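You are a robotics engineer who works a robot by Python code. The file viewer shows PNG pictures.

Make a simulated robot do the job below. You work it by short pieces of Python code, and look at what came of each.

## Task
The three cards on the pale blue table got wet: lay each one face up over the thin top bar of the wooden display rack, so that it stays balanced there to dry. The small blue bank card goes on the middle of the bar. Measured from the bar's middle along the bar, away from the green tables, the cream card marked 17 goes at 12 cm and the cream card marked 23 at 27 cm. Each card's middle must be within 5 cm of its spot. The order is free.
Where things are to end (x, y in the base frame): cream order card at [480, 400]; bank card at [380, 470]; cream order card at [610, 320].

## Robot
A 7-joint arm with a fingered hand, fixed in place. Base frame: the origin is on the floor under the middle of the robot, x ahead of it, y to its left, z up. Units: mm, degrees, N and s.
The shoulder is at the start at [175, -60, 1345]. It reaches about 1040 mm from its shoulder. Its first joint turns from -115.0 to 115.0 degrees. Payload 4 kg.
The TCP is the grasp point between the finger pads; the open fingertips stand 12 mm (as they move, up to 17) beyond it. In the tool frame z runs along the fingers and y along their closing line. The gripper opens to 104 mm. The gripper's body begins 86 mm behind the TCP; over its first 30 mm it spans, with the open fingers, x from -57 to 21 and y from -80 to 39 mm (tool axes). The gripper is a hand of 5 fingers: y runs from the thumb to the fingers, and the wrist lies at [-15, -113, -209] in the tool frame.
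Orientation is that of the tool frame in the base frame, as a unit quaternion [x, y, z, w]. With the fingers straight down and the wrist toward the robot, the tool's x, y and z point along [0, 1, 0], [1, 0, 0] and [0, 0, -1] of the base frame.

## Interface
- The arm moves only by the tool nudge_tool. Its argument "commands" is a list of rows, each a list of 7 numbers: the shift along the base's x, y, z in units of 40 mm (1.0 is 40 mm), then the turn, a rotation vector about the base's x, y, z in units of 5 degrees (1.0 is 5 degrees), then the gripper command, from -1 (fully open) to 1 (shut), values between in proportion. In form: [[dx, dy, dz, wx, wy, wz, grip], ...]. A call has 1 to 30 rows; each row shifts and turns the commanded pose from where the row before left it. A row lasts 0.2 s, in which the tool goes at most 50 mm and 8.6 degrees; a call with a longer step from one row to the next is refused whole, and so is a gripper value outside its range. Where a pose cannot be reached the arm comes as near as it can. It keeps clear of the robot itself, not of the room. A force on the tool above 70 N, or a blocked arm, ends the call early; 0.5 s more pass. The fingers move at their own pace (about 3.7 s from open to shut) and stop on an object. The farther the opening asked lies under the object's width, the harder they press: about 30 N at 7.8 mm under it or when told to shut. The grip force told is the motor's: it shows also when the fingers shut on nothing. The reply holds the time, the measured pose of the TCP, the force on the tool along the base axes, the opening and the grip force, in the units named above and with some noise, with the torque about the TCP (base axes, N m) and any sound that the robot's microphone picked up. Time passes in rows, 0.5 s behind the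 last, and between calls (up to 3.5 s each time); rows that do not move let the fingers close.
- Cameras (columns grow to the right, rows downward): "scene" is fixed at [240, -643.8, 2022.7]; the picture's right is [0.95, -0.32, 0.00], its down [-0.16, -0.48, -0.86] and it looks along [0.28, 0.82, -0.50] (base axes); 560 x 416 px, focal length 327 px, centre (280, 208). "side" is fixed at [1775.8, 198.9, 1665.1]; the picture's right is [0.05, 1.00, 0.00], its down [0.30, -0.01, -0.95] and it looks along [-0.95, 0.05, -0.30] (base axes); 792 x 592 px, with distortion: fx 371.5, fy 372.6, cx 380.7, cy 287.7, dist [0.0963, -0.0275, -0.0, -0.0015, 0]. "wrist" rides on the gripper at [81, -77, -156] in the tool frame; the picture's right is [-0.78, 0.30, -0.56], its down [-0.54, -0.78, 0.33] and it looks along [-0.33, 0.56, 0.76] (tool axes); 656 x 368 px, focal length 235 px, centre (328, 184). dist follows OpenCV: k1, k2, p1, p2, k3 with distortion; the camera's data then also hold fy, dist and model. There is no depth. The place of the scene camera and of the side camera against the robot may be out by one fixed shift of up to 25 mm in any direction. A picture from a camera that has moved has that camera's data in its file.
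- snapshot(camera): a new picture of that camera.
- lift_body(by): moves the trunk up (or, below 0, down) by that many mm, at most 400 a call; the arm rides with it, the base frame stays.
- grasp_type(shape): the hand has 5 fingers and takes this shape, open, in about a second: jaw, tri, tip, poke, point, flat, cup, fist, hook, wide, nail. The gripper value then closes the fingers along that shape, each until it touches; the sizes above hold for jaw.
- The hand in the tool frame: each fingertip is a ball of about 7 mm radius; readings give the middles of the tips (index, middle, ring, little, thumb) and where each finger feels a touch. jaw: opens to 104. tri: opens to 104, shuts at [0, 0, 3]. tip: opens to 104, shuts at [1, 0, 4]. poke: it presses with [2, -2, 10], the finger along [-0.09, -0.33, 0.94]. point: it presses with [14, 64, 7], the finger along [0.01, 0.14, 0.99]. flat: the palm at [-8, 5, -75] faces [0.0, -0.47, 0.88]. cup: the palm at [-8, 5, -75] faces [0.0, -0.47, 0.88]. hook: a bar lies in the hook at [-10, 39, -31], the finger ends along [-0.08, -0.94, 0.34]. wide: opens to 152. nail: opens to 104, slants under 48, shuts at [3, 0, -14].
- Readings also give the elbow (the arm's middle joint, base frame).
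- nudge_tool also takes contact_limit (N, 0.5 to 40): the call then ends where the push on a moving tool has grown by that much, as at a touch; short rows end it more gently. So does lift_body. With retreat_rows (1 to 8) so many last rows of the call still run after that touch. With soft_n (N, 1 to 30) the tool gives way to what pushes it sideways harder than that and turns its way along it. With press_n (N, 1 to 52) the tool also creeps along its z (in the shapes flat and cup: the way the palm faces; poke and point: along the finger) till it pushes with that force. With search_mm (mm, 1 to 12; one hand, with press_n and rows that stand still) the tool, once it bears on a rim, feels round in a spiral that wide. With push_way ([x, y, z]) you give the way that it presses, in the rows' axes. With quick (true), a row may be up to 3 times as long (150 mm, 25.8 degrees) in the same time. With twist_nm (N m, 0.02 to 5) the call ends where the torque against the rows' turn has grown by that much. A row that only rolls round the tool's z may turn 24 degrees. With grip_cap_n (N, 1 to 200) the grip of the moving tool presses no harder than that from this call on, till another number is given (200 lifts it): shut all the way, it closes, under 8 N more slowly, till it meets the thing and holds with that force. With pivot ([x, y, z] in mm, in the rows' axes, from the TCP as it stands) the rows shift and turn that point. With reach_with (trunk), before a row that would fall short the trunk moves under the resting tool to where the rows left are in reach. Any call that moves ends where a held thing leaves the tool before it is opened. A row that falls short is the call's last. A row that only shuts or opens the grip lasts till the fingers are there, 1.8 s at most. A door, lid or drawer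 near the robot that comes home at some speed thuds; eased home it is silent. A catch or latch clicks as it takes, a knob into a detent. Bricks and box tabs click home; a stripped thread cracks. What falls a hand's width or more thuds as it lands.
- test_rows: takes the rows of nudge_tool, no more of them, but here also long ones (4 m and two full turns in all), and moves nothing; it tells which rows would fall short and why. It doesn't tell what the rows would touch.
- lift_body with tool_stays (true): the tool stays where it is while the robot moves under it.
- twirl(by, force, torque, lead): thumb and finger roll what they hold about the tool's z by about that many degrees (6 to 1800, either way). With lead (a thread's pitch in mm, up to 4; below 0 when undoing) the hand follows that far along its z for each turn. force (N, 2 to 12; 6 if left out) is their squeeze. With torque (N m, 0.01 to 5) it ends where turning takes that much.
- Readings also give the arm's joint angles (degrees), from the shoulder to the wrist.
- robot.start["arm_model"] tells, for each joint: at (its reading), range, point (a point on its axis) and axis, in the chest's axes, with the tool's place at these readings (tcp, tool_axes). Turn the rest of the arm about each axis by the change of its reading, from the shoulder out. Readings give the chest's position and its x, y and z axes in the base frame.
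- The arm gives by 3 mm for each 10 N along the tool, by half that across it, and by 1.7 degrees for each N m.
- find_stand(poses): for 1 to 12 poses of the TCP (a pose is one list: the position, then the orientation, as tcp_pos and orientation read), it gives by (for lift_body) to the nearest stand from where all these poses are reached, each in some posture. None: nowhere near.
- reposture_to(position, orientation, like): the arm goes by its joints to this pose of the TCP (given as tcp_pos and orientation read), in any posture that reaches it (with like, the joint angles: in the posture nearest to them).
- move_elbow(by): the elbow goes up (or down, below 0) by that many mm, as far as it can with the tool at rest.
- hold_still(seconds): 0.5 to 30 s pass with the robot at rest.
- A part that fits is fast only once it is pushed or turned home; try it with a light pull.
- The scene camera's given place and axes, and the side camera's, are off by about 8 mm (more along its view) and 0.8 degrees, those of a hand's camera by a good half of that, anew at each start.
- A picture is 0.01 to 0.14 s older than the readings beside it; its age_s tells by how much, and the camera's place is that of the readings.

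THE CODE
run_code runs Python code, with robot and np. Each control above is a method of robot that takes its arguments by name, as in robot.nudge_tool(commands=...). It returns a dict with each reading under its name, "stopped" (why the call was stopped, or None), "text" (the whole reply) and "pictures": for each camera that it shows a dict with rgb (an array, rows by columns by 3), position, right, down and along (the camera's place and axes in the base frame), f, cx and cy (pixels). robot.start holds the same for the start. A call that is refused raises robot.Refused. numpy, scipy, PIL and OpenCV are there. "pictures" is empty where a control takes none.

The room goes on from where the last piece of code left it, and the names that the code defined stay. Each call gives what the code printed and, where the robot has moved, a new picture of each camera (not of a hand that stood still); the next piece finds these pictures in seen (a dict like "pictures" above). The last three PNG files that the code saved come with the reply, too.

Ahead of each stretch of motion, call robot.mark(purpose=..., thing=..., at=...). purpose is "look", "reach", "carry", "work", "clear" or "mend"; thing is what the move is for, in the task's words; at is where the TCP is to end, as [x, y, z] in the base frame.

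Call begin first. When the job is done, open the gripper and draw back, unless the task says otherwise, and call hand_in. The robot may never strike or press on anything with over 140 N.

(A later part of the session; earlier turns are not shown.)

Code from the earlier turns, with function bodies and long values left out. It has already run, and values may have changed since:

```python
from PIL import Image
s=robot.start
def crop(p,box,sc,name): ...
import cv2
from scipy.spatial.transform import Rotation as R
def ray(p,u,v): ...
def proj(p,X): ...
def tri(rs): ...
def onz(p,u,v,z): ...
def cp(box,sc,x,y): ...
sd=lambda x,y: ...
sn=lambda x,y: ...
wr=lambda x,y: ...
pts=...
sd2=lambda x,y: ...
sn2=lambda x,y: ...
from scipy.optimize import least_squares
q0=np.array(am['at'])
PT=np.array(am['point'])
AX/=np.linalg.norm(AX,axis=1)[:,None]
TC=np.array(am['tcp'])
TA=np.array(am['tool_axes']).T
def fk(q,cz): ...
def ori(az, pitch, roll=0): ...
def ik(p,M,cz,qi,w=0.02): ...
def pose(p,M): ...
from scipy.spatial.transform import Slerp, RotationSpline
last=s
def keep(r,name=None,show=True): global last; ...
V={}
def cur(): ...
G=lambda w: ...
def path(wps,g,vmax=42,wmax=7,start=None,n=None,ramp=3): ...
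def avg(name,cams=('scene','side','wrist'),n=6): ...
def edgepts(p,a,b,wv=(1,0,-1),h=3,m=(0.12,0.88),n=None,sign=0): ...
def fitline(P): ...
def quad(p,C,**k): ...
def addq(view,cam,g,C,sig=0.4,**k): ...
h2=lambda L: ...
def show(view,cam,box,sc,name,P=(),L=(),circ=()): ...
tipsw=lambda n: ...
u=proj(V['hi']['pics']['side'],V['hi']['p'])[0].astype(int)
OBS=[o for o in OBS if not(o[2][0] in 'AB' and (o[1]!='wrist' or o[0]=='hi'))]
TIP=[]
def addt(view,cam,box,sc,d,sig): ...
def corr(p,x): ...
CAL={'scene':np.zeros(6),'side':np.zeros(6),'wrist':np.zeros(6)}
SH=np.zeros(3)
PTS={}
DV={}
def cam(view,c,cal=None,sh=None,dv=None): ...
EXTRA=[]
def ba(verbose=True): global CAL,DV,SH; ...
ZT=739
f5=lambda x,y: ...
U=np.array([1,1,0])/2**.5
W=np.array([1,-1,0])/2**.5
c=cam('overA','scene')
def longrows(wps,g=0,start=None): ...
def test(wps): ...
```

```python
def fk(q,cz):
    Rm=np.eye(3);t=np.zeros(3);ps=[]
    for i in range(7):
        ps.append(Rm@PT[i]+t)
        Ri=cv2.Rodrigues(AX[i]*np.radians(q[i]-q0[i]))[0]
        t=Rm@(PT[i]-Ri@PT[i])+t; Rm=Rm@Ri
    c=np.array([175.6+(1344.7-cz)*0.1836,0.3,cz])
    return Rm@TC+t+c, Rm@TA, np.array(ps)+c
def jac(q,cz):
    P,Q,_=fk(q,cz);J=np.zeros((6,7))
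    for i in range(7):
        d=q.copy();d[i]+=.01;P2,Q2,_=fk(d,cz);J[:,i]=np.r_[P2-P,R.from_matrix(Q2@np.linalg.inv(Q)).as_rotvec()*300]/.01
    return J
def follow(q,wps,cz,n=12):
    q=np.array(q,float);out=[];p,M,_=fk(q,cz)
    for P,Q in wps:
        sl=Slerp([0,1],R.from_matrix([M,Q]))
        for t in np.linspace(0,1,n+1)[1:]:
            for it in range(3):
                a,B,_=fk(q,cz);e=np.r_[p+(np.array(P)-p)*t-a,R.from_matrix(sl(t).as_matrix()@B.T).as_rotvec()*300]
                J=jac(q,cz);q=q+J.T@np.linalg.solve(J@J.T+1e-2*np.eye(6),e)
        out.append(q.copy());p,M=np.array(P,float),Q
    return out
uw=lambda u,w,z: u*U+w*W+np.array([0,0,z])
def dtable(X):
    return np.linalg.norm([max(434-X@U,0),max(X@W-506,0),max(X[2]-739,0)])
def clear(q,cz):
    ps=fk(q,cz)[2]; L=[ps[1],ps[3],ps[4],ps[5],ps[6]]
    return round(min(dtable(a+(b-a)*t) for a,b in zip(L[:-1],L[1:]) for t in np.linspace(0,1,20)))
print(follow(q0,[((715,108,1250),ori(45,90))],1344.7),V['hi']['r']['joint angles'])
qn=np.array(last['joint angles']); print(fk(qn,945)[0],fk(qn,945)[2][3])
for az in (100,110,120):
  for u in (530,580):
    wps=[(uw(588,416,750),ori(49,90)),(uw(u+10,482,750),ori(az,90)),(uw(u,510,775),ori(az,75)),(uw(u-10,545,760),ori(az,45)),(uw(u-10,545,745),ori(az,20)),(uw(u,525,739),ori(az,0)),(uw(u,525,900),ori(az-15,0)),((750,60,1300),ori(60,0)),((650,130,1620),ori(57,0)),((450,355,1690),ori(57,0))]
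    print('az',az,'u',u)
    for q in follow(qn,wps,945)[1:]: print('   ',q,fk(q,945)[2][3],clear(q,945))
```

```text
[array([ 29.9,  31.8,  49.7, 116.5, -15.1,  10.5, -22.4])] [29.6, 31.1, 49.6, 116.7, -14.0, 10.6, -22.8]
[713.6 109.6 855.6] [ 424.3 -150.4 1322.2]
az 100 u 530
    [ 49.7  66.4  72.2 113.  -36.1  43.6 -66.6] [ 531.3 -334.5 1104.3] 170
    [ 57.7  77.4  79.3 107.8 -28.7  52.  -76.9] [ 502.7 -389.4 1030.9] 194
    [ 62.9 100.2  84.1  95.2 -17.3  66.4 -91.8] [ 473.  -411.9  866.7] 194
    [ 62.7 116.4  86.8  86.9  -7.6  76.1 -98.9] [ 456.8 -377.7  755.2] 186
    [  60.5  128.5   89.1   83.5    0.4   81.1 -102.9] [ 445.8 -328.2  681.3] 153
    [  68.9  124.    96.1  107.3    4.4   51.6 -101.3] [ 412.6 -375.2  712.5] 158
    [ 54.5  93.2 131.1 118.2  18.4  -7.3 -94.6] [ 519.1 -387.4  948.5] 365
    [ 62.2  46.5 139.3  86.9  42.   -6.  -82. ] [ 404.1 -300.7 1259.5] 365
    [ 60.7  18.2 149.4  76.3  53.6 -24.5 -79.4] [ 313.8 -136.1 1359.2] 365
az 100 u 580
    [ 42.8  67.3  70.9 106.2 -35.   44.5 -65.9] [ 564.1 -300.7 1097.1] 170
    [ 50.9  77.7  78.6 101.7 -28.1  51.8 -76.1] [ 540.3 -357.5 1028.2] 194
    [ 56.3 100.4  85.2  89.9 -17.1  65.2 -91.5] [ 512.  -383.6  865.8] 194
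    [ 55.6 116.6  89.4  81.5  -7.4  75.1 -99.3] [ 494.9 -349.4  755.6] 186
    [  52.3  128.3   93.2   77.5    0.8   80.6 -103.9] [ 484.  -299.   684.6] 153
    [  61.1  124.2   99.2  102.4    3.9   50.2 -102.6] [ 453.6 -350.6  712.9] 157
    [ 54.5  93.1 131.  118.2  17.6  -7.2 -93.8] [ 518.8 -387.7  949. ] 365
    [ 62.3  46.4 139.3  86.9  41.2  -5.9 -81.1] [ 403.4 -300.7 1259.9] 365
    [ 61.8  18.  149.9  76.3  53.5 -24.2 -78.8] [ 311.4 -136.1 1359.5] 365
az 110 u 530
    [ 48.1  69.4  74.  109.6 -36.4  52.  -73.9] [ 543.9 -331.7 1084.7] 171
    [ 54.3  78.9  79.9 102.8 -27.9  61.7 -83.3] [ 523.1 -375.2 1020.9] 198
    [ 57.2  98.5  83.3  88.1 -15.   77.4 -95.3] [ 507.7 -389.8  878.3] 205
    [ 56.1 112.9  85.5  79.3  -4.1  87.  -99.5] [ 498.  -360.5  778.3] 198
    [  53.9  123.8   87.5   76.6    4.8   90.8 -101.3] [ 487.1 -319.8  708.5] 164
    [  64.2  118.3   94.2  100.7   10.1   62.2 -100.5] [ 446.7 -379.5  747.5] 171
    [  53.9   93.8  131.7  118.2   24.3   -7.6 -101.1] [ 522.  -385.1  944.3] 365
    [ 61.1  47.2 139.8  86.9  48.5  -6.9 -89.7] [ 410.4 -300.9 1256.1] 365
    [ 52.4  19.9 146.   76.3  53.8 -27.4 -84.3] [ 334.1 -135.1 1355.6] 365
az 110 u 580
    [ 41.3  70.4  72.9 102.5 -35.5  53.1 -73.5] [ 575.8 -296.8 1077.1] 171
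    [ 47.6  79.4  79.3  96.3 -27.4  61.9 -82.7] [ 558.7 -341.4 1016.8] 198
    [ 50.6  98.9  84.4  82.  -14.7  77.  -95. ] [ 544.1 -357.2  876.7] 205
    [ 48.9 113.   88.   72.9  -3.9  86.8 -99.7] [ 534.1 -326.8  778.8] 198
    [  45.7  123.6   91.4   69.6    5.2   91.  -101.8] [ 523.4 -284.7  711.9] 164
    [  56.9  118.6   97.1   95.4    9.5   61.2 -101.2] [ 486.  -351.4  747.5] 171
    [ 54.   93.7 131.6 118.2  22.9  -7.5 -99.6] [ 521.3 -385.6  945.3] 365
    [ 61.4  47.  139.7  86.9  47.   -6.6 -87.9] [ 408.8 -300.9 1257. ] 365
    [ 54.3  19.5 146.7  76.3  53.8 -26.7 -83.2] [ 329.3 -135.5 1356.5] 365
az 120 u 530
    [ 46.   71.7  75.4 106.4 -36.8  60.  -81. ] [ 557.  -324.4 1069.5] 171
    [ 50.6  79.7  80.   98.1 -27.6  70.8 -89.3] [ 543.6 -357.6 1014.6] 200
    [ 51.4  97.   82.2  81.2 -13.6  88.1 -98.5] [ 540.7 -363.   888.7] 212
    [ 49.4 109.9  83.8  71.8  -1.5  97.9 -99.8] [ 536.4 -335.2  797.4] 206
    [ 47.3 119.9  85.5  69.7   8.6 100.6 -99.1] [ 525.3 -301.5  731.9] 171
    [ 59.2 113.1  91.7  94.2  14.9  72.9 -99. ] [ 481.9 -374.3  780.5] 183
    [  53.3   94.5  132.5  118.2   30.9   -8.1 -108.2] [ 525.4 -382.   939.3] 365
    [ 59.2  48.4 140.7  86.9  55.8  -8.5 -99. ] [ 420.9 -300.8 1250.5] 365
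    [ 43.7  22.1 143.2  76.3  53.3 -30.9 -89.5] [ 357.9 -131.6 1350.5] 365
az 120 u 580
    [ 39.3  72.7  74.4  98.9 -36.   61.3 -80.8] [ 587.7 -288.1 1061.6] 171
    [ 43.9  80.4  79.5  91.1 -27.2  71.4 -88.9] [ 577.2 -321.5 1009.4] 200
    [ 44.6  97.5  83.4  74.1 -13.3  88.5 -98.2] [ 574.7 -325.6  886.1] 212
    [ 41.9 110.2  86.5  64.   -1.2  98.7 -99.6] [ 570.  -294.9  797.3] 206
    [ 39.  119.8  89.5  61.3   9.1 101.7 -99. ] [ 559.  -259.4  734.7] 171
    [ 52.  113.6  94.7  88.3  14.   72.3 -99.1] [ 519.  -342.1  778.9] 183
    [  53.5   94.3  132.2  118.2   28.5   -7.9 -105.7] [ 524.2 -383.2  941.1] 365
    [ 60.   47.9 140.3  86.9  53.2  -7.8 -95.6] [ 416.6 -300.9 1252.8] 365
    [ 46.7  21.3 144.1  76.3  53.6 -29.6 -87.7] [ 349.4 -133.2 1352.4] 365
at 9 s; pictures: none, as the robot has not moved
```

```python
dirv=lambda a: np.array([np.cos(np.radians(a)),np.sin(np.radians(a)),0])
cA=np.mean([PTS['A'+i] for i in '1234'],0)
tA=cA+10*dirv(49); tA[2]=760
robot.mark(purpose='reach',thing='cream card marked 17',at=[float(tA[0]),float(tA[1]),750])
keep(robot.nudge_tool(commands=path([(tA,ori(49,90))],G(40),vmax=30)),'nearA')
keep(robot.nudge_tool(commands=[[0,0,-1.5/40,0,0,0,G(40)]]*12,contact_limit=3),'onA')
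print(last['text'])
for n in ('nearA','onA'):
    p=V[n]['pics']['wrist'];M=V[n]['M']; print(n,M.T@(p['position']-V[n]['p']))
crop(V['onA']['pics']['wrist'],(0,0,656,368),2,'a.png')
```

```text
nearA {'stopped': None, 'time_s': 10.2, 'tcp_pos': [713.2, 123.9, 759.4], 'orientation': [0.349, 0.937, 0.0, -0.001], 'force': [0.3, -0.4, 0.3], 'moment': [0.04, 0.0, -0.01], 'opening': 40.3, 'gripper_force': 0.2, 'fingertips': [[6.5, 27.4, 4.4], [-11.1, 26.7, 4.1], [-27.6, 27.7, 0.0], [-42.7, 28.8, -12.3], [0.2, -28.1, 3.2]], 'joint angles': [21.4, 34.2, 40.4, 130.1, -15.9, -7.0, -24.8], 'elbow': [503.3, -131.9, 1281.2], "joints allow a turn about the tool's z of": [360.0, -210.0], 'chest position': [249.0, 0.7, 945.0]}
onA {'stopped': "stopped in row 7: the force on the tool changed by as much as was asked; the commanded pose now lies on the row's line, as far along as the tool got", 'time_s': 12.1, 'tcp_pos': [713.4, 123.8, 753.1], 'orientation': [0.349, 0.937, 0.001, -0.001], 'force': [-0.3, 0.1, 0.9], 'moment': [0.04, -0.01, -0.01], 'opening': 40.3, 'gripper_force': 0.0, 'fingertips': [[6.5, 27.4, 4.4], [-11.1, 26.7, 4.1], [-27.6, 27.7, 0.0], [-42.7, 28.8, -12.3], [0.2, -28.1, 3.2]], 'touch': [[10.0, 27.5, 11.4], None, None, None, None], 'joint angles': [20.6, 34.9, 39.4, 130.1, -15.9, -7.9, -25.1], 'elbow': [509.7, -130.4, 1276.1], "joints allow a turn about the tool's z of": [360.0, -210.0], 'chest position': [249.0, 0.7, 945.0], 'stopped in row 7': "the force on the tool changed by as much as was asked; the commanded pose now lies on the row's line, as far along as the tool got"}
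time_s: 12.1
tcp_pos: [713.4, 123.8, 753.1]
orientation: [0.349, 0.937, 0.001, -0.001]
force: [-0.3, 0.1, 0.9]
moment: [0.04, -0.01, -0.01]
opening: 40.3
gripper_force: 0.0
shape: jaw
fingertips: [[6.5, 27.4, 4.4], [-11.1, 26.7, 4.1], [-27.6, 27.7, 0.0], [-42.7, 28.8, -12.3], [0.2, -28.1, 3.2]]
touch: [[10.0, 27.5, 11.4], -, -, -, -]
joint angles: [20.6, 34.9, 39.4, 130.1, -15.9, -7.9, -25.1]
elbow: [509.7, -130.4, 1276.1]
joints allow a turn about the tool's z of: [360.0, -210.0]
trunk travel left (down, up): [-480.0, 430.0]
chest position: [249.0, 0.7, 945.0]
chest axes: [[1.0, 0.0, -0.0011], [0.0, 1.0, 0.0002], [0.0011, -0.0002, 1.0]]
stopped in row 7: the force on the tool changed by as much as was asked; the commanded pose now lies on the row's line, as far along as the tool got
nearA [  80.6  -76.5 -155.3]
onA [  81.6  -77.  -155.3]
at 12 s; pictures: scene, wrist, side, a.png
```

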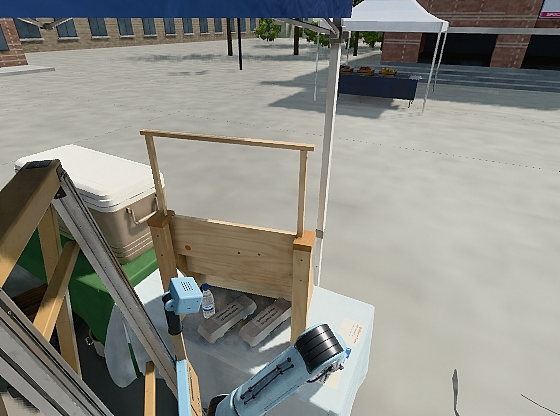

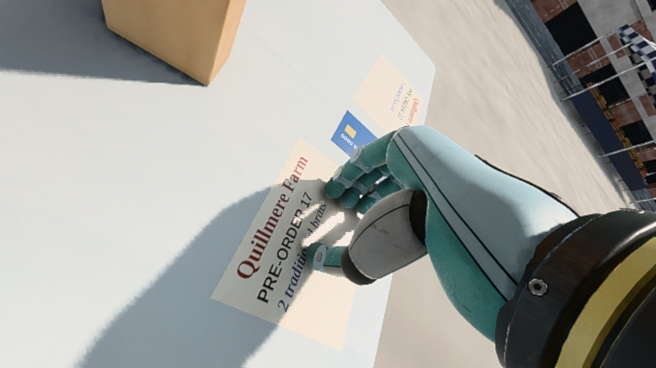

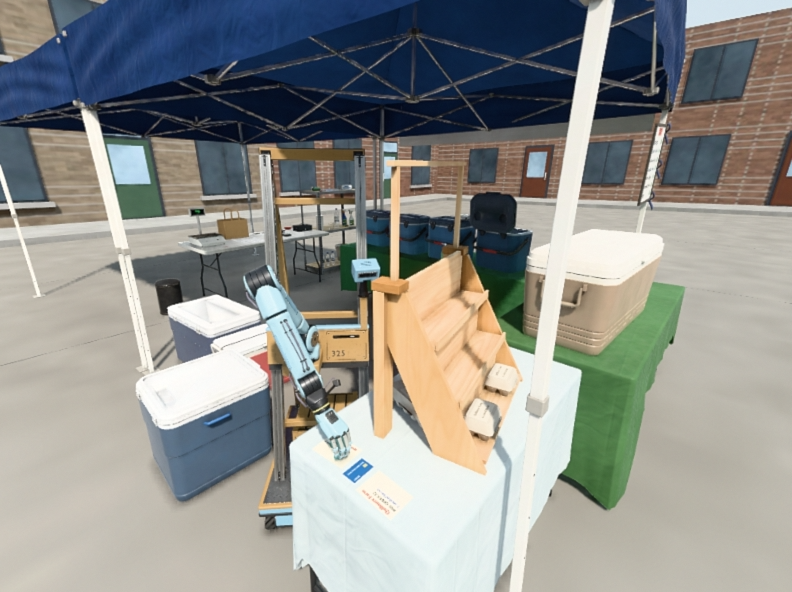

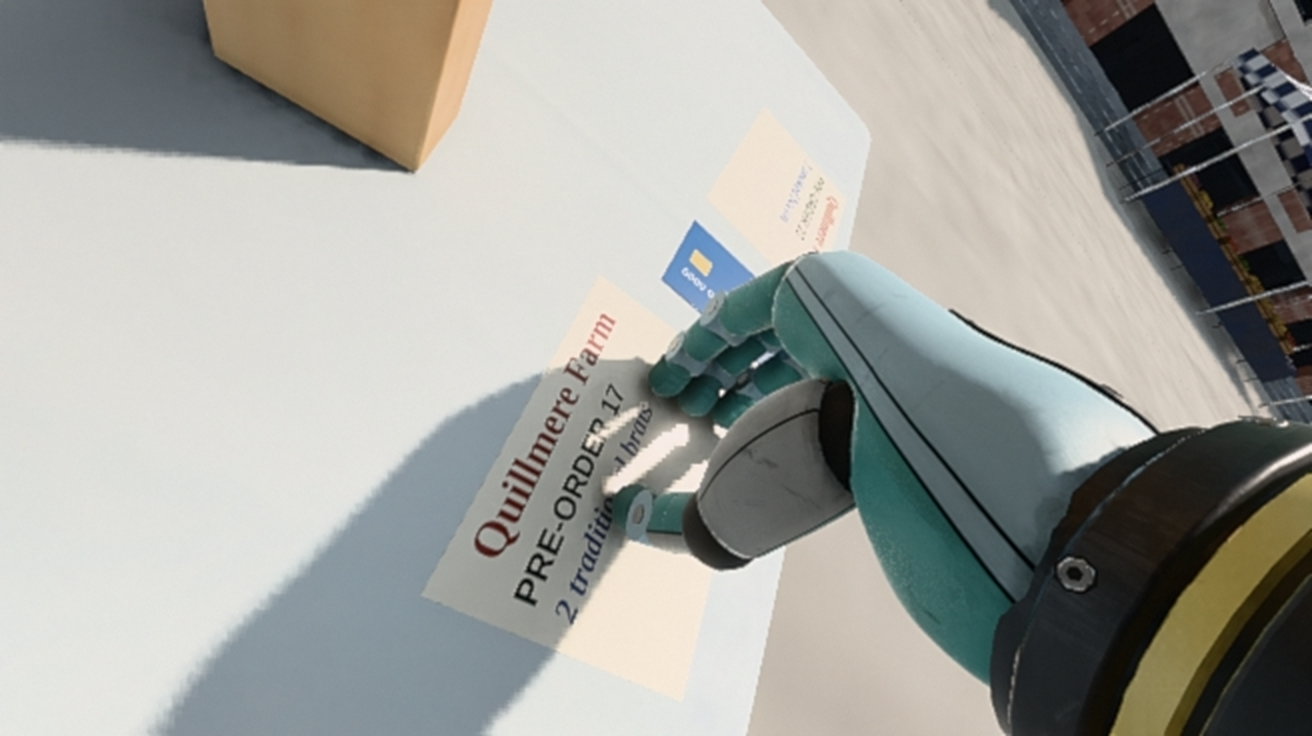

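```python
avg('onA',('wrist',))
for k,uv in zip(['A1','A2','A4','b1','b2','B1','B2','leg1','leg2'],h2([(421,596),(599,276),(683,700),(661,278),(695,220),(707,196),(763,109),(415,172),(215,55)])): OBS.append(('onA','wrist',k,*uv,0.7))
EXTRA.append(lambda P,C:(np.mean([P['A'+i][2] for i in '1234'])-741.6)/0.6)
EXTRA.append(lambda P,C:[(np.linalg.norm(P['b%d'%(i+1)]-P['b%d'%((i+1)%4+1)])-(54,85.6)[i%2])/1.0 for i in range(4)])
sol=ba()
ZT=741.2
for g in 'bAB':
    cc=np.mean([PTS[g+i] for i in '1234'],0)
    print(g,cc,np.array([cc@U,cc@W]),np.array([np.linalg.norm(PTS[g+str(i+1)]-PTS[g+str((i+1)%4+1)]) for i in range(4)]),np.degrees(np.arctan2(*(PTS[g+'2']+PTS[g+'3']-PTS[g+'1']-PTS[g+'4'])[1::-1])))
print(DV)
for v,a,b in (('onA',(747,730),(783,560)),('onA',(851,240),(869,145)),('overA',(596,730),(640,570)),('overA',(735,280),(768,170)),('hi',(440,650),(605,320))):
    c=cam(v,'wrist'); E=edgepts(c,*h2([a,b]),wv=(.3,.4,.3),n=5,m=(0,1))
    X=np.array([onz(c,*e,ZT) for e in E]); print(v,X@U,X@W,'slope',((X[0]-c['position'])@W/(c['position'][2]-ZT)).round(2))
im=V['onA']['pics']['wrist']['rgbf'][270:368,310:420]; im=np.clip((im-190)*4,0,255).astype(np.uint8)
Image.fromarray(im).resize((880,784),Image.BICUBIC).save('a.png')
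show('onA','wrist',(290,150,410,290),7,'b.png')
```

```text
rms 0.69 {'scene': [0.4, -0.55, 3.02, 0.6, 0.11, -0.21], 'side': [0.4, 0.81, 6.81, -0.67, 0.45, 0.12], 'wrist': [-1.87, 5.27, 2.79, -0.18, -0.39, 0.01]} [ -7.8   9.9 -10. ]
[(('hi', 'wrist', 'A2'), 2.4), (('start', 'wrist', 4), 2.7), (('overA', 'side', 2), 3.3)]
b [799.  191.8 741. ] [700.6 429.3] [52.9 85.1 53.7 85.1] 44.7196186046654
A [706.8 119.2 741. ] [584.1 415.5] [139.2  99.5 139.6  99.6] 48.934385081746534
B [889.8 268.7 740.9] [819.2 439.2] [137.8  98.5 141.5  99.6] 42.52716472231499
{'hi': array([ 0.1,  0. ,  0.2, -0. ,  0. ,  0. ]), 'onA': array([ 0.1,  0.1, -0.7,  0. ,  0. ,  0. ]), 'overA': array([ 0.6, -1.1,  0.3,  0. ,  0. , -0. ]), 'start': array([-0.9,  1.3,  0.2, -0. , -0.1, -0. ])}
onA [519.4 533.7 549.5 566.8 586. ] [502.8 502.7 502.9 502.7 502.9] slope 0.97
onA [841.3 875.  911.8 953.1 999.8] [503.1 503.5 503.4 503.5 503.7] slope 0.98
overA [479.8 497.4 516.4 537.2 559.7] [503.6 503.3 503.5 504.2 503.5] slope 0.58
overA [ 820.9  859.8  902.9  950.6 1004. ] [503.8 503.9 504.  504.  504. ] slope 0.59
hi [ 471.4  565.7  679.9  821.1 1000. ] [507.6 507.2 507.1 507.4 507.9] slope 0.24
at 12 s; pictures: a.png, b.png
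```

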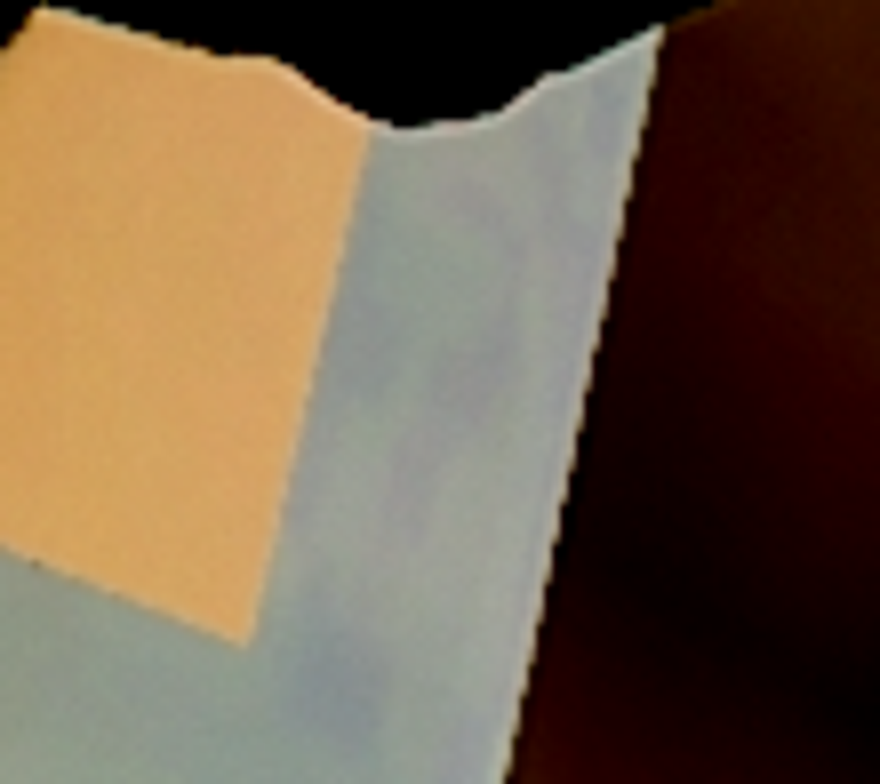

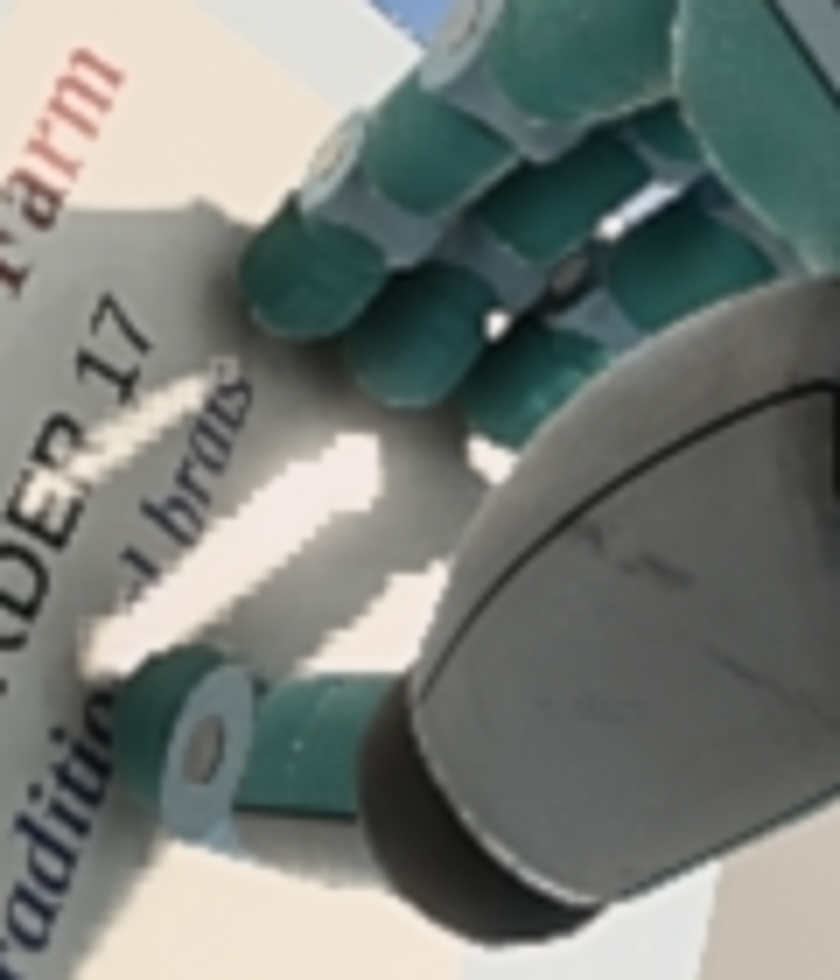

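```python
cA=np.mean([PTS['A'+i] for i in '1234'],0)
p,M=cur()
off=R.from_euler('z',66,degrees=True).apply(p-cA); off[2]=0
tgt=uw(565,480,p[2])+off
rows=path([(tgt,ori(115,89.3))],G(40),vmax=8,wmax=6,start=(p,ori(49,89.3)))
pre=longrows([(p-[0,0,1],ori(49,89.3))],G(40),start=(p,ori(49,90)))+[[0,0,0,0,0,0,G(40)]]
print(len(rows),robot.test_rows(commands=pre+rows)['text'])
robot.mark(purpose='work',thing='cream card marked 17',at=[float(x) for x in tgt])
keep(robot.nudge_tool(commands=pre+rows,press_n=6),'dragA')
crop(V['dragA']['pics']['wrist'],(0,0,656,368),2,'a.png')
```

```text
13 every row is in reach
fingertips at the last pose, as now bent (base frame): [[721.0, 91.0, 749.0], [736.0, 98.0, 749.0], [750.0, 106.0, 753.0], [764.0, 113.0, 765.0], [750.0, 44.0, 749.0]]
dragA {'stopped': None, 'time_s': 15.7, 'tcp_pos': [738.2, 68.5, 751.7], 'orientation': [-0.217, 0.976, 0.007, -0.003], 'force': [-0.6, -0.1, 7.5], 'moment': [-0.22, -0.04, -0.04], 'opening': 40.4, 'gripper_force': 0.1, 'fingertips': [[6.5, 27.4, 4.4], [-11.1, 26.7, 4.1], [-27.6, 27.7, 0.0], [-42.7, 28.8, -12.3], [0.2, -28.1, 3.2]], 'touch': [None, None, None, None, [4.5, -32.7, 12.7]], 'joint angles': [42.9, 70.6, 74.2, 104.7, -34.8, 55.9, -77.3], 'elbow': [571.1, -309.5, 1076.7], "joints allow a turn about the tool's z of": [140.0, -130.0], 'chest position': [248.9, 0.4, 945.1]}
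at 16 s; pictures: scene, wrist, side, a.png
```

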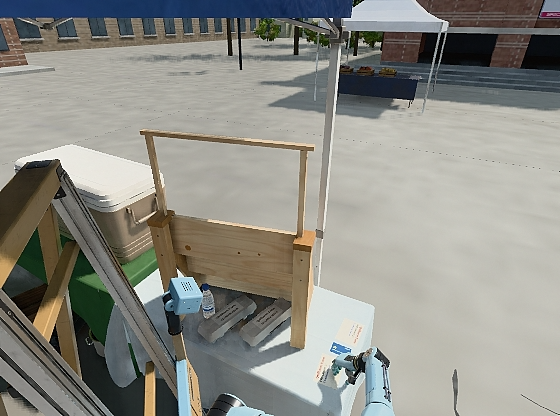

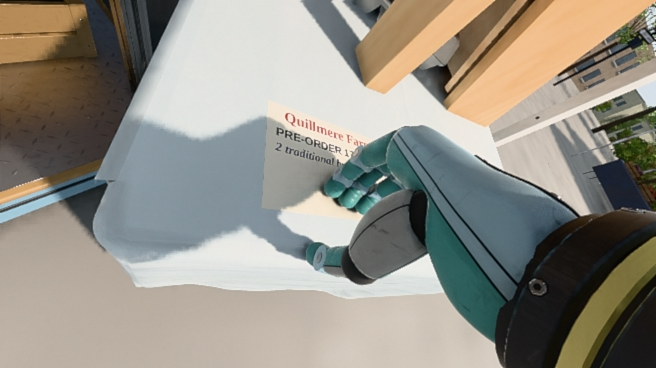

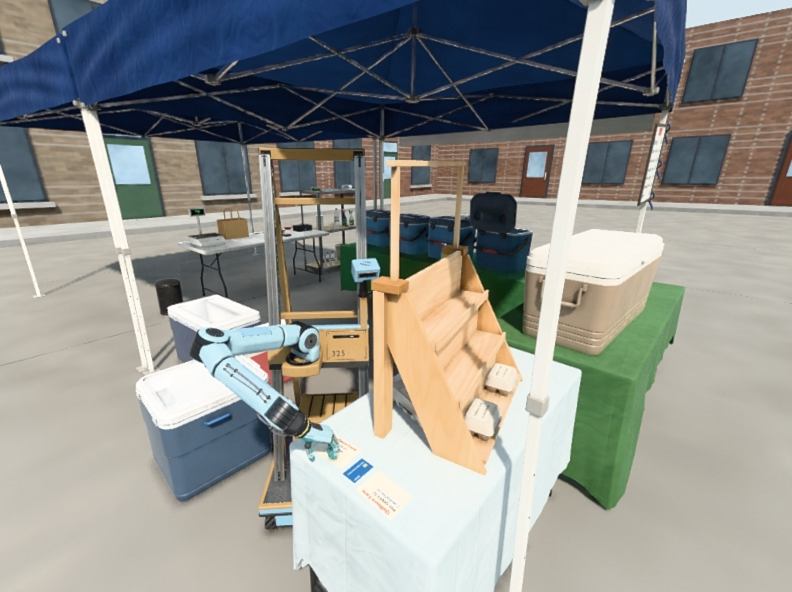

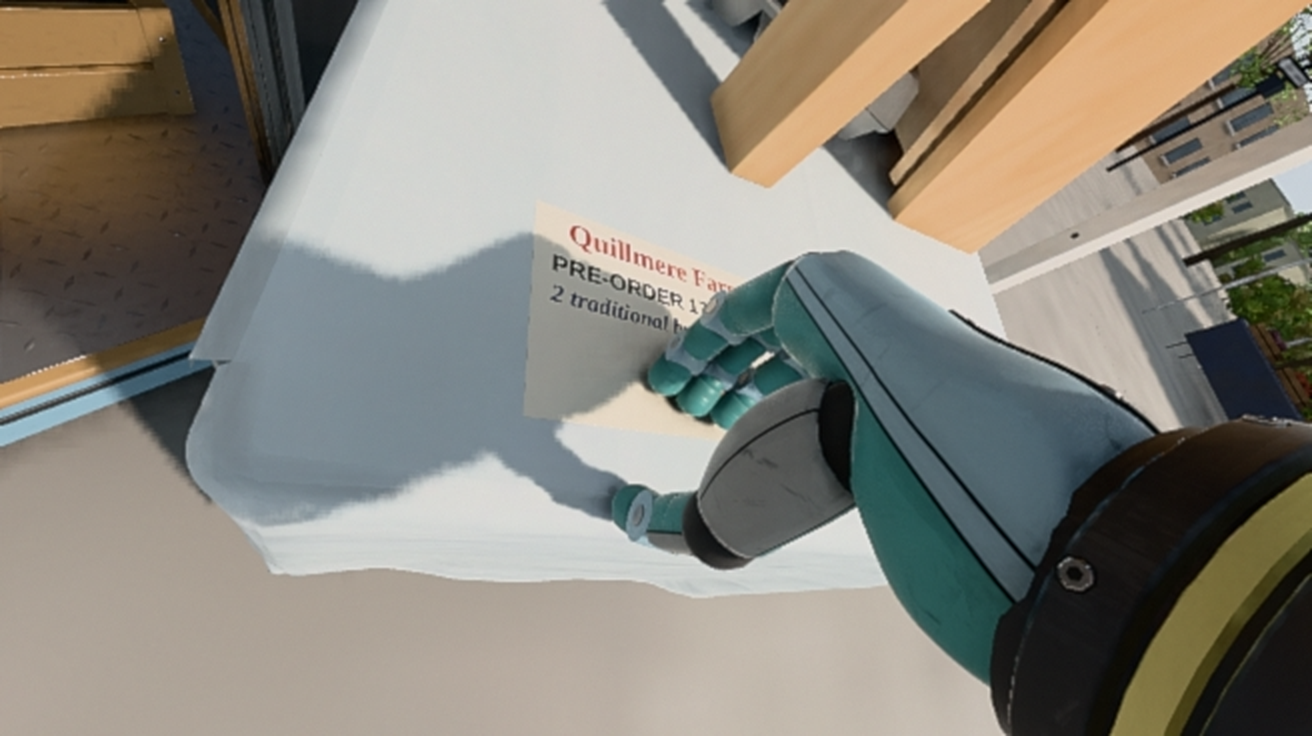

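```python
avg('dragA')
c=cam('dragA','wrist')
for n,xy in zip(['A1','A4','leg1','leg2','e'],h2([(537,202),(524,415),(768,188),(730,174),(720,437)])):
    X=onz(c,*xy,741); print(n,X,X@U,X@W,PTS.get(n))
show('dragA','wrist',(290,150,410,290),7,'a.png')
show('dragA','side',(270,400,400,510),8,'b.png')
show('dragA','scene',(300,320,400,416),10,'c.png')
print(last['text'])
```

```text
A1 [624.9  97.6 741. ] 510.87076802156963 372.82161489527203 [623.5  99.4 741.1]
A4 [698.2  33.8 741. ] 517.605202693974 469.7625284732575 [698.6  33.9 740.9]
leg1 [665.2 275.  741. ] 664.8302679200416 275.9708298153128 [645.4 246.1 741.7]
leg2 [646.1 244.2 741. ] 629.5569729526029 284.23308289892327 [592.  281.6 741.1]
e [758.2 104.6 741. ] 610.0227134820689 462.1642814360589 None
time_s: 15.7
tcp_pos: [738.2, 68.5, 751.7]
orientation: [-0.217, 0.976, 0.007, -0.003]
force: [-0.6, -0.1, 7.5]
moment: [-0.22, -0.04, -0.04]
opening: 40.4
gripper_force: 0.1
shape: jaw
fingertips: [[6.5, 27.4, 4.4], [-11.1, 26.7, 4.1], [-27.6, 27.7, 0.0], [-42.7, 28.8, -12.3], [0.2, -28.1, 3.2]]
touch: [-, -, -, -, [4.5, -32.7, 12.7]]
joint angles: [42.9, 70.6, 74.2, 104.7, -34.8, 55.9, -77.3]
elbow: [571.1, -309.5, 1076.7]
joints allow a turn about the tool's z of: [140.0, -130.0]
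trunk travel left (down, up): [-480.0, 430.0]
chest position: [248.9, 0.4, 945.1]
chest axes: [[1.0, 0.0, -0.0009], [0.0, 1.0, 0.0005], [0.0009, -0.0005, 1.0]]
at 16 s; pictures: a.png, b.png, c.png
```

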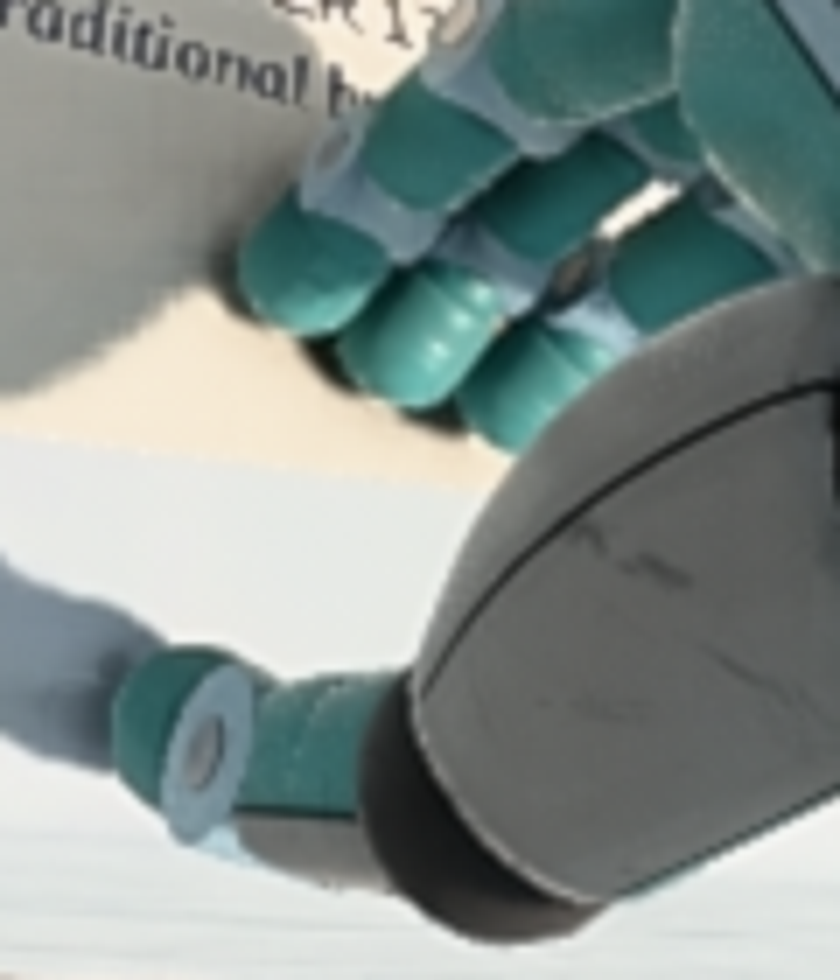

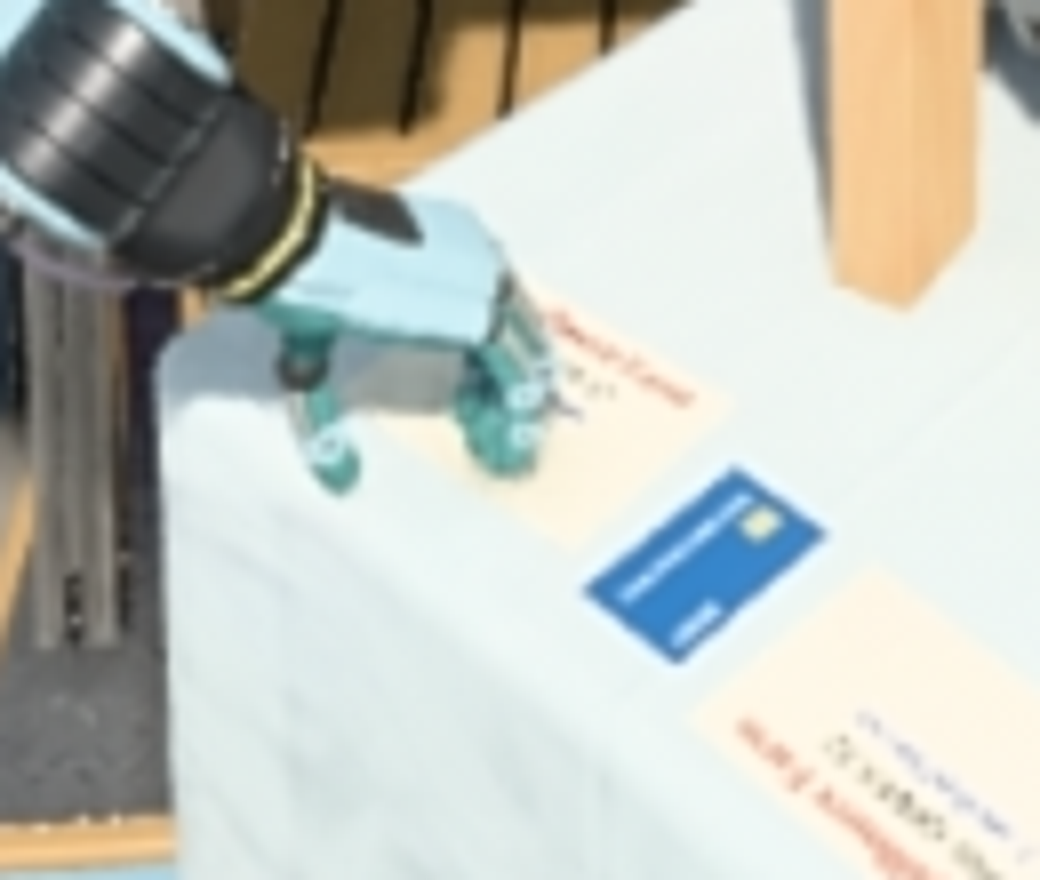

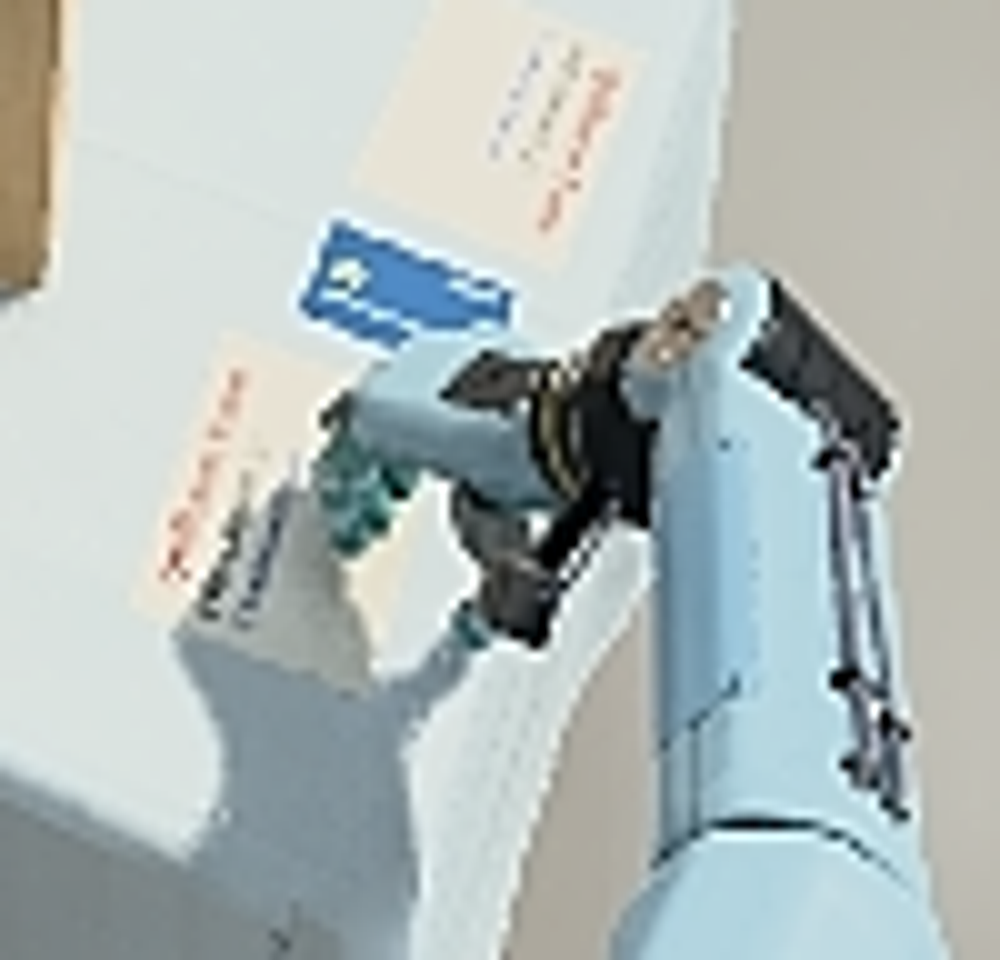

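```python
keep(robot.hold_still(seconds=0.5))
keep(robot.hold_still(seconds=0.5))
```

```text
None {'stopped': None, 'time_s': 16.2, 'tcp_pos': [738.3, 68.6, 751.8], 'orientation': [-0.218, 0.976, 0.005, -0.002], 'force': [-1.3, 0.4, 6.1], 'mean force': [-1.72, 0.75, 6.21], 'moment': [-0.2, -0.01, -0.02], 'opening': 39.6, 'gripper_force': 0.0, 'fingertips': [[6.5, 27.4, 4.4], [-11.1, 26.7, 4.1], [-27.6, 27.7, 0.0], [-42.7, 28.8, -12.3], [0.2, -28.1, 3.2]], 'touch': [None, None, None, None, [4.4, -32.0, 11.4]], 'joint angles': [42.8, 70.4, 74.2, 104.6, -34.9, 55.9, -77.2], 'elbow': [568.2, -304.8, 1077.4], 'chest position': [248.9, 0.4, 945.1]}
None {'stopped': None, 'time_s': 16.7, 'tcp_pos': [738.4, 68.6, 751.8], 'orientation': [-0.218, 0.976, 0.006, -0.002], 'force': [-0.7, 0.0, 6.3], 'mean force': [-1.04, -0.2, 6.53], 'moment': [-0.15, -0.02, -0.03], 'opening': 40.0, 'gripper_force': 0.0, 'fingertips': [[6.5, 27.4, 4.4], [-11.1, 26.7, 4.1], [-27.6, 27.7, 0.0], [-42.7, 28.8, -12.3], [0.2, -28.1, 3.2]], 'touch': [[10.5, 28.6, 12.4], None, None, None, [3.9, -31.5, 12.3]], 'joint angles': [42.8, 70.5, 74.1, 104.6, -34.9, 55.9, -77.2], 'elbow': [570.6, -303.9, 1077.2], 'chest position': [248.9, 0.4, 945.1]}
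at 17 s; pictures: scene, wrist, side
```

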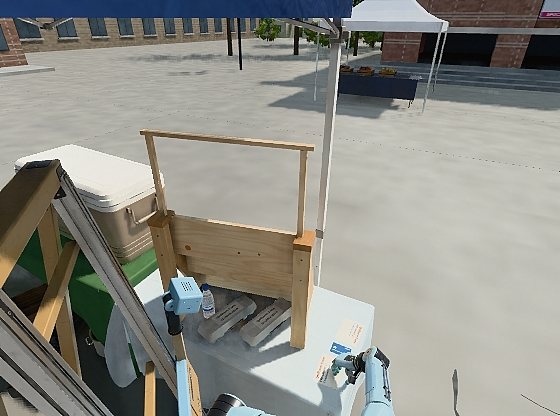

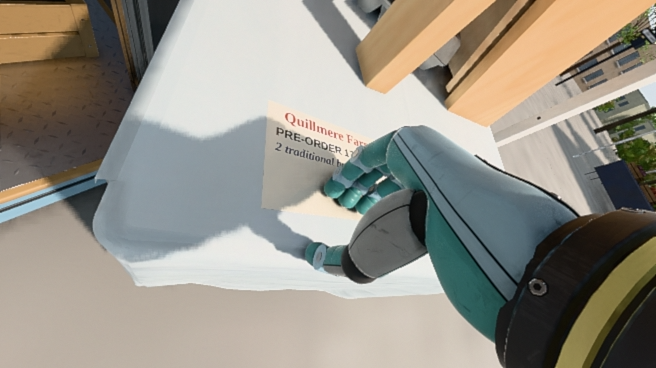

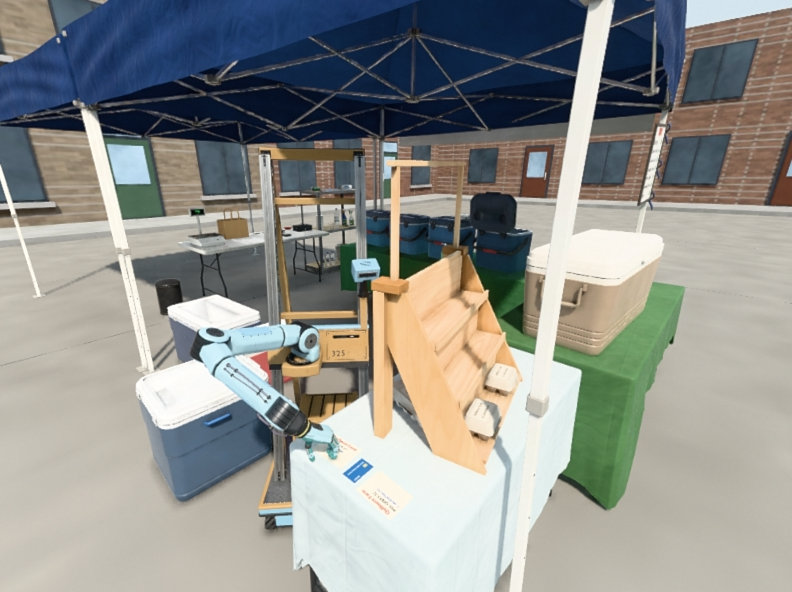

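```python
def odrag(az,pitch=65,tilt=2.0): return R.from_rotvec(dirv(az)*np.radians(tilt)).as_matrix()@ori(az,pitch)
TO=np.array(s['fingertips'])
Md=odrag(120); print((TO@Md.T))
mid=(TO[0]+TO[1])/2
tg=uw(584,422.5,747.5+6)-Md@mid
p,M=cur()
rows=path([(p+[0,0,14]+3*W,ori(116,88))],-1,n=8)+path([(tg,Md)],-1,n=7,start=(p+[0,0,14]+3*W,ori(116,88)))
print(tg,robot.test_rows(commands=rows)['text'], (tg+Md@TO[4])@W)
robot.mark(purpose='mend',thing='cream card marked 17',at=[float(x) for x in tg-[0,0,6]])
r=keep(robot.nudge_tool(commands=rows))
if not r['stopped'] and 'touch' not in r:
    keep(robot.nudge_tool(commands=[[0,0,-1.2/40,0,0,0,-1]]*9,contact_limit=2.5),'onA2')
    crop(V['onA2']['pics']['wrist'],(0,0,656,368),2,'a.png')
```

```text
[[-31.   43.9  21.3]
 [-17.3  53.2  21.4]
 [ -1.8  60.4  23.9]
 [ 17.8  60.1  39.6]
 [ 25.6 -46.2 -26.8]]
[735.9  65.7 732.2] every row is in reach
fingertips at the last pose, as now bent (base frame): [[718.0, 85.0, 739.0], [733.0, 93.0, 738.0], [747.0, 100.0, 741.0], [763.0, 105.0, 752.0], [748.0, 44.0, 716.0]] 524.6709710114044
None {'stopped': None, 'time_s': 20.0, 'tcp_pos': [735.7, 64.0, 730.8], 'orientation': [-0.249, 0.944, 0.205, -0.074], 'force': [0.3, -0.5, 0.2], 'moment': [0.02, 0.01, -0.01], 'opening': 98.3, 'gripper_force': 0.0, 'fingertips': [[5.8, 57.7, 3.3], [-11.3, 58.8, 4.6], [-28.2, 59.5, 1.3], [-43.3, 54.9, -18.1], [1.0, -59.0, 1.6]], 'joint angles': [45.7, 87.6, 77.5, 94.1, -23.9, 69.3, -91.4], 'elbow': [571.5, -334.3, 952.0], "joints allow a turn about the tool's z of": [330.0, -110.0], 'chest position': [249.2, 0.3, 945.0]}
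onA2 {'stopped': "stopped in row 8: the force on the tool changed by as much as was asked; the commanded pose now lies on the row's line, as far along as the tool got", 'time_s': 22.0, 'tcp_pos': [735.5, 64.7, 723.6], 'orientation': [-0.249, 0.944, 0.205, -0.073], 'force': [-0.6, 1.1, 1.6], 'moment': [0.04, 0.02, 0.0], 'opening': 98.1, 'gripper_force': 0.0, 'fingertips': [[5.8, 57.7, 3.3], [-10.5, 59.7, 3.2], [-28.2, 59.5, 1.3], [-42.8, 57.0, -19.1], [1.0, -59.0, 1.6]], 'touch': [None, [-12.2, 58.0, 9.2], None, None, None], 'joint angles': [45.7, 88.1, 77.1, 93.8, -24.1, 69.4, -91.9], 'elbow': [572.2, -333.9, 948.6], "joints allow a turn about the tool's z of": [330.0, -110.0], 'chest position': [249.1, 0.3, 945.0], 'stopped in row 8': "the force on the tool changed by as much as was asked; the commanded pose now lies on the row's line, as far along as the tool got"}
at 22 s; pictures: scene, wrist, side, a.png
```

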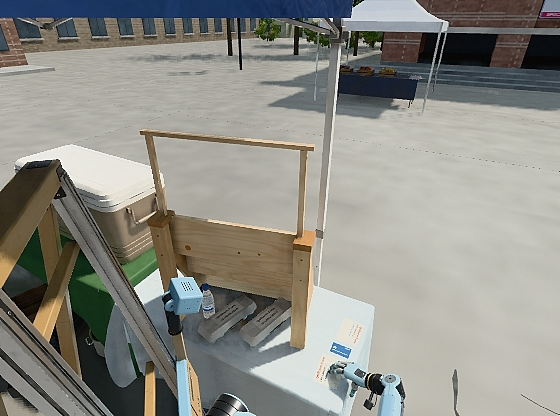

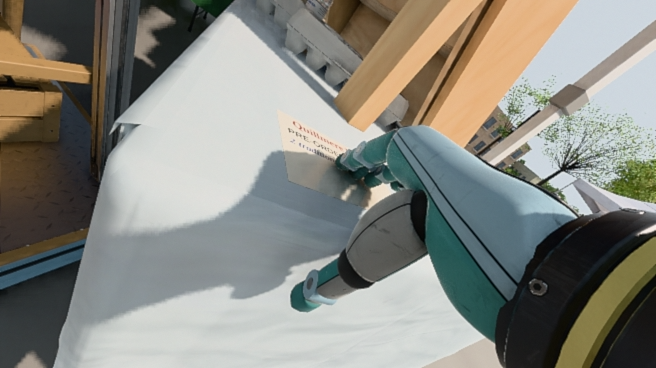

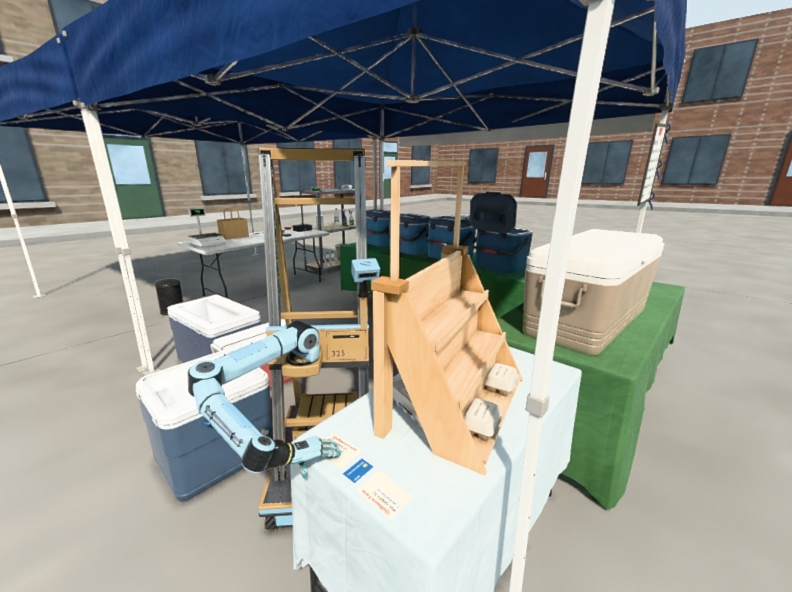

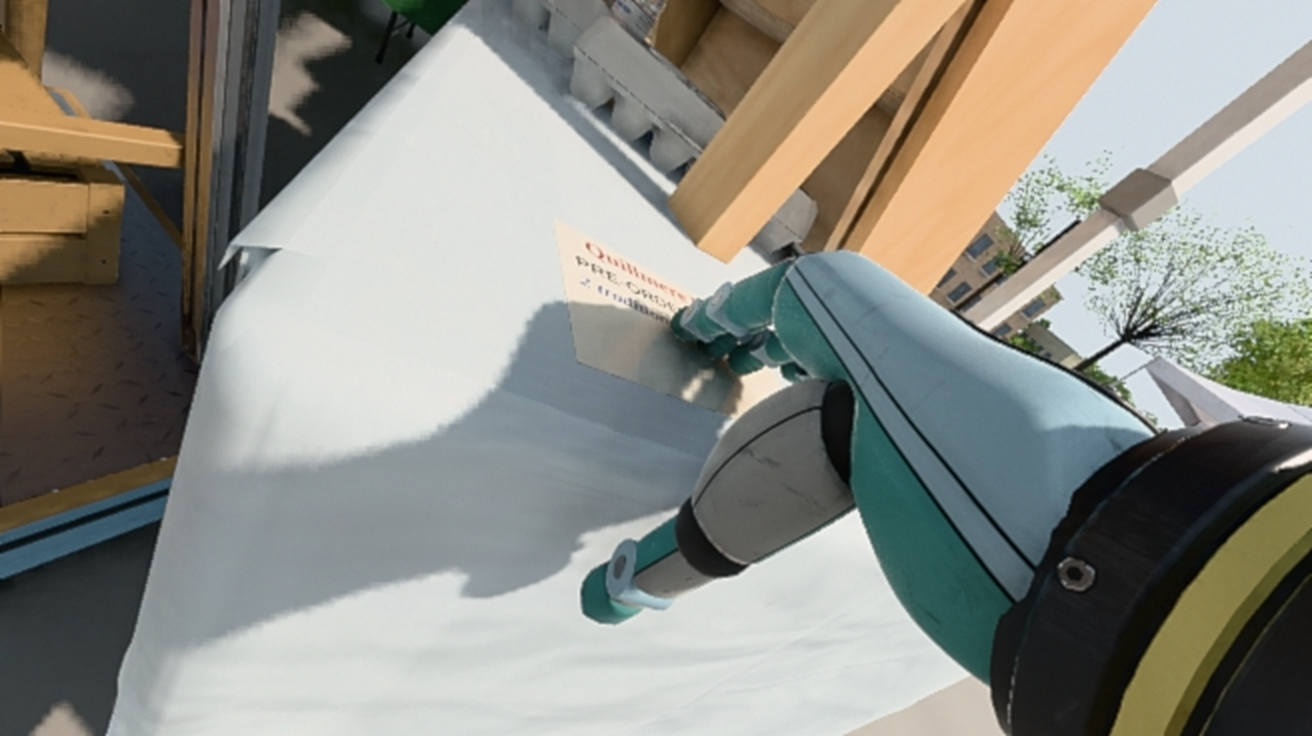

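```python
p,M=cur(); X=p+M@np.array(last['touch'][1]); print(X@U,X@W,X[2])
tg=p+72*W-25*U
robot.mark(purpose='work',thing='cream card marked 17',at=[float(x) for x in tg])
rows=path([(tg,M)],-1,vmax=9)
keep(robot.nudge_tool(commands=[[0,0,-0.5/40,0,0,0,-1]]+rows,press_n=3.5,push_way=[0,0,-1]),'dragA2')
avg('dragA2')
crop(V['dragA2']['pics']['wrist'],(0,0,656,368),2,'a.png')
show('dragA2','side',(270,400,400,510),8,'b.png')
show('dragA2','scene',(300,320,400,416),10,'c.png')
```

```text
592.7640468747275 423.11335822925065 739.3799456466875
dragA2 {'stopped': None, 'time_s': 24.9, 'tcp_pos': [768.6, -5.1, 723.4], 'orientation': [-0.249, 0.942, 0.211, -0.074], 'force': [-1.4, 2.8, 4.9], 'moment': [0.21, 0.09, 0.0], 'opening': 98.6, 'gripper_force': 0.0, 'fingertips': [[5.3, 59.3, 2.6], [-11.1, 60.4, 4.3], [-28.2, 59.5, 1.3], [-42.8, 57.0, -19.1], [1.0, -59.0, 1.6]], 'touch': [None, [-13.3, 61.7, 9.8], None, None, None], 'joint angles': [47.5, 88.5, 76.8, 84.4, -23.1, 79.3, -97.1], 'elbow': [564.4, -345.5, 946.6], "joints allow a turn about the tool's z of": [330.0, -100.0], 'chest position': [249.0, 0.3, 945.1]}
at 25 s; pictures: scene, wrist, side, a.png, b.png, c.png
```

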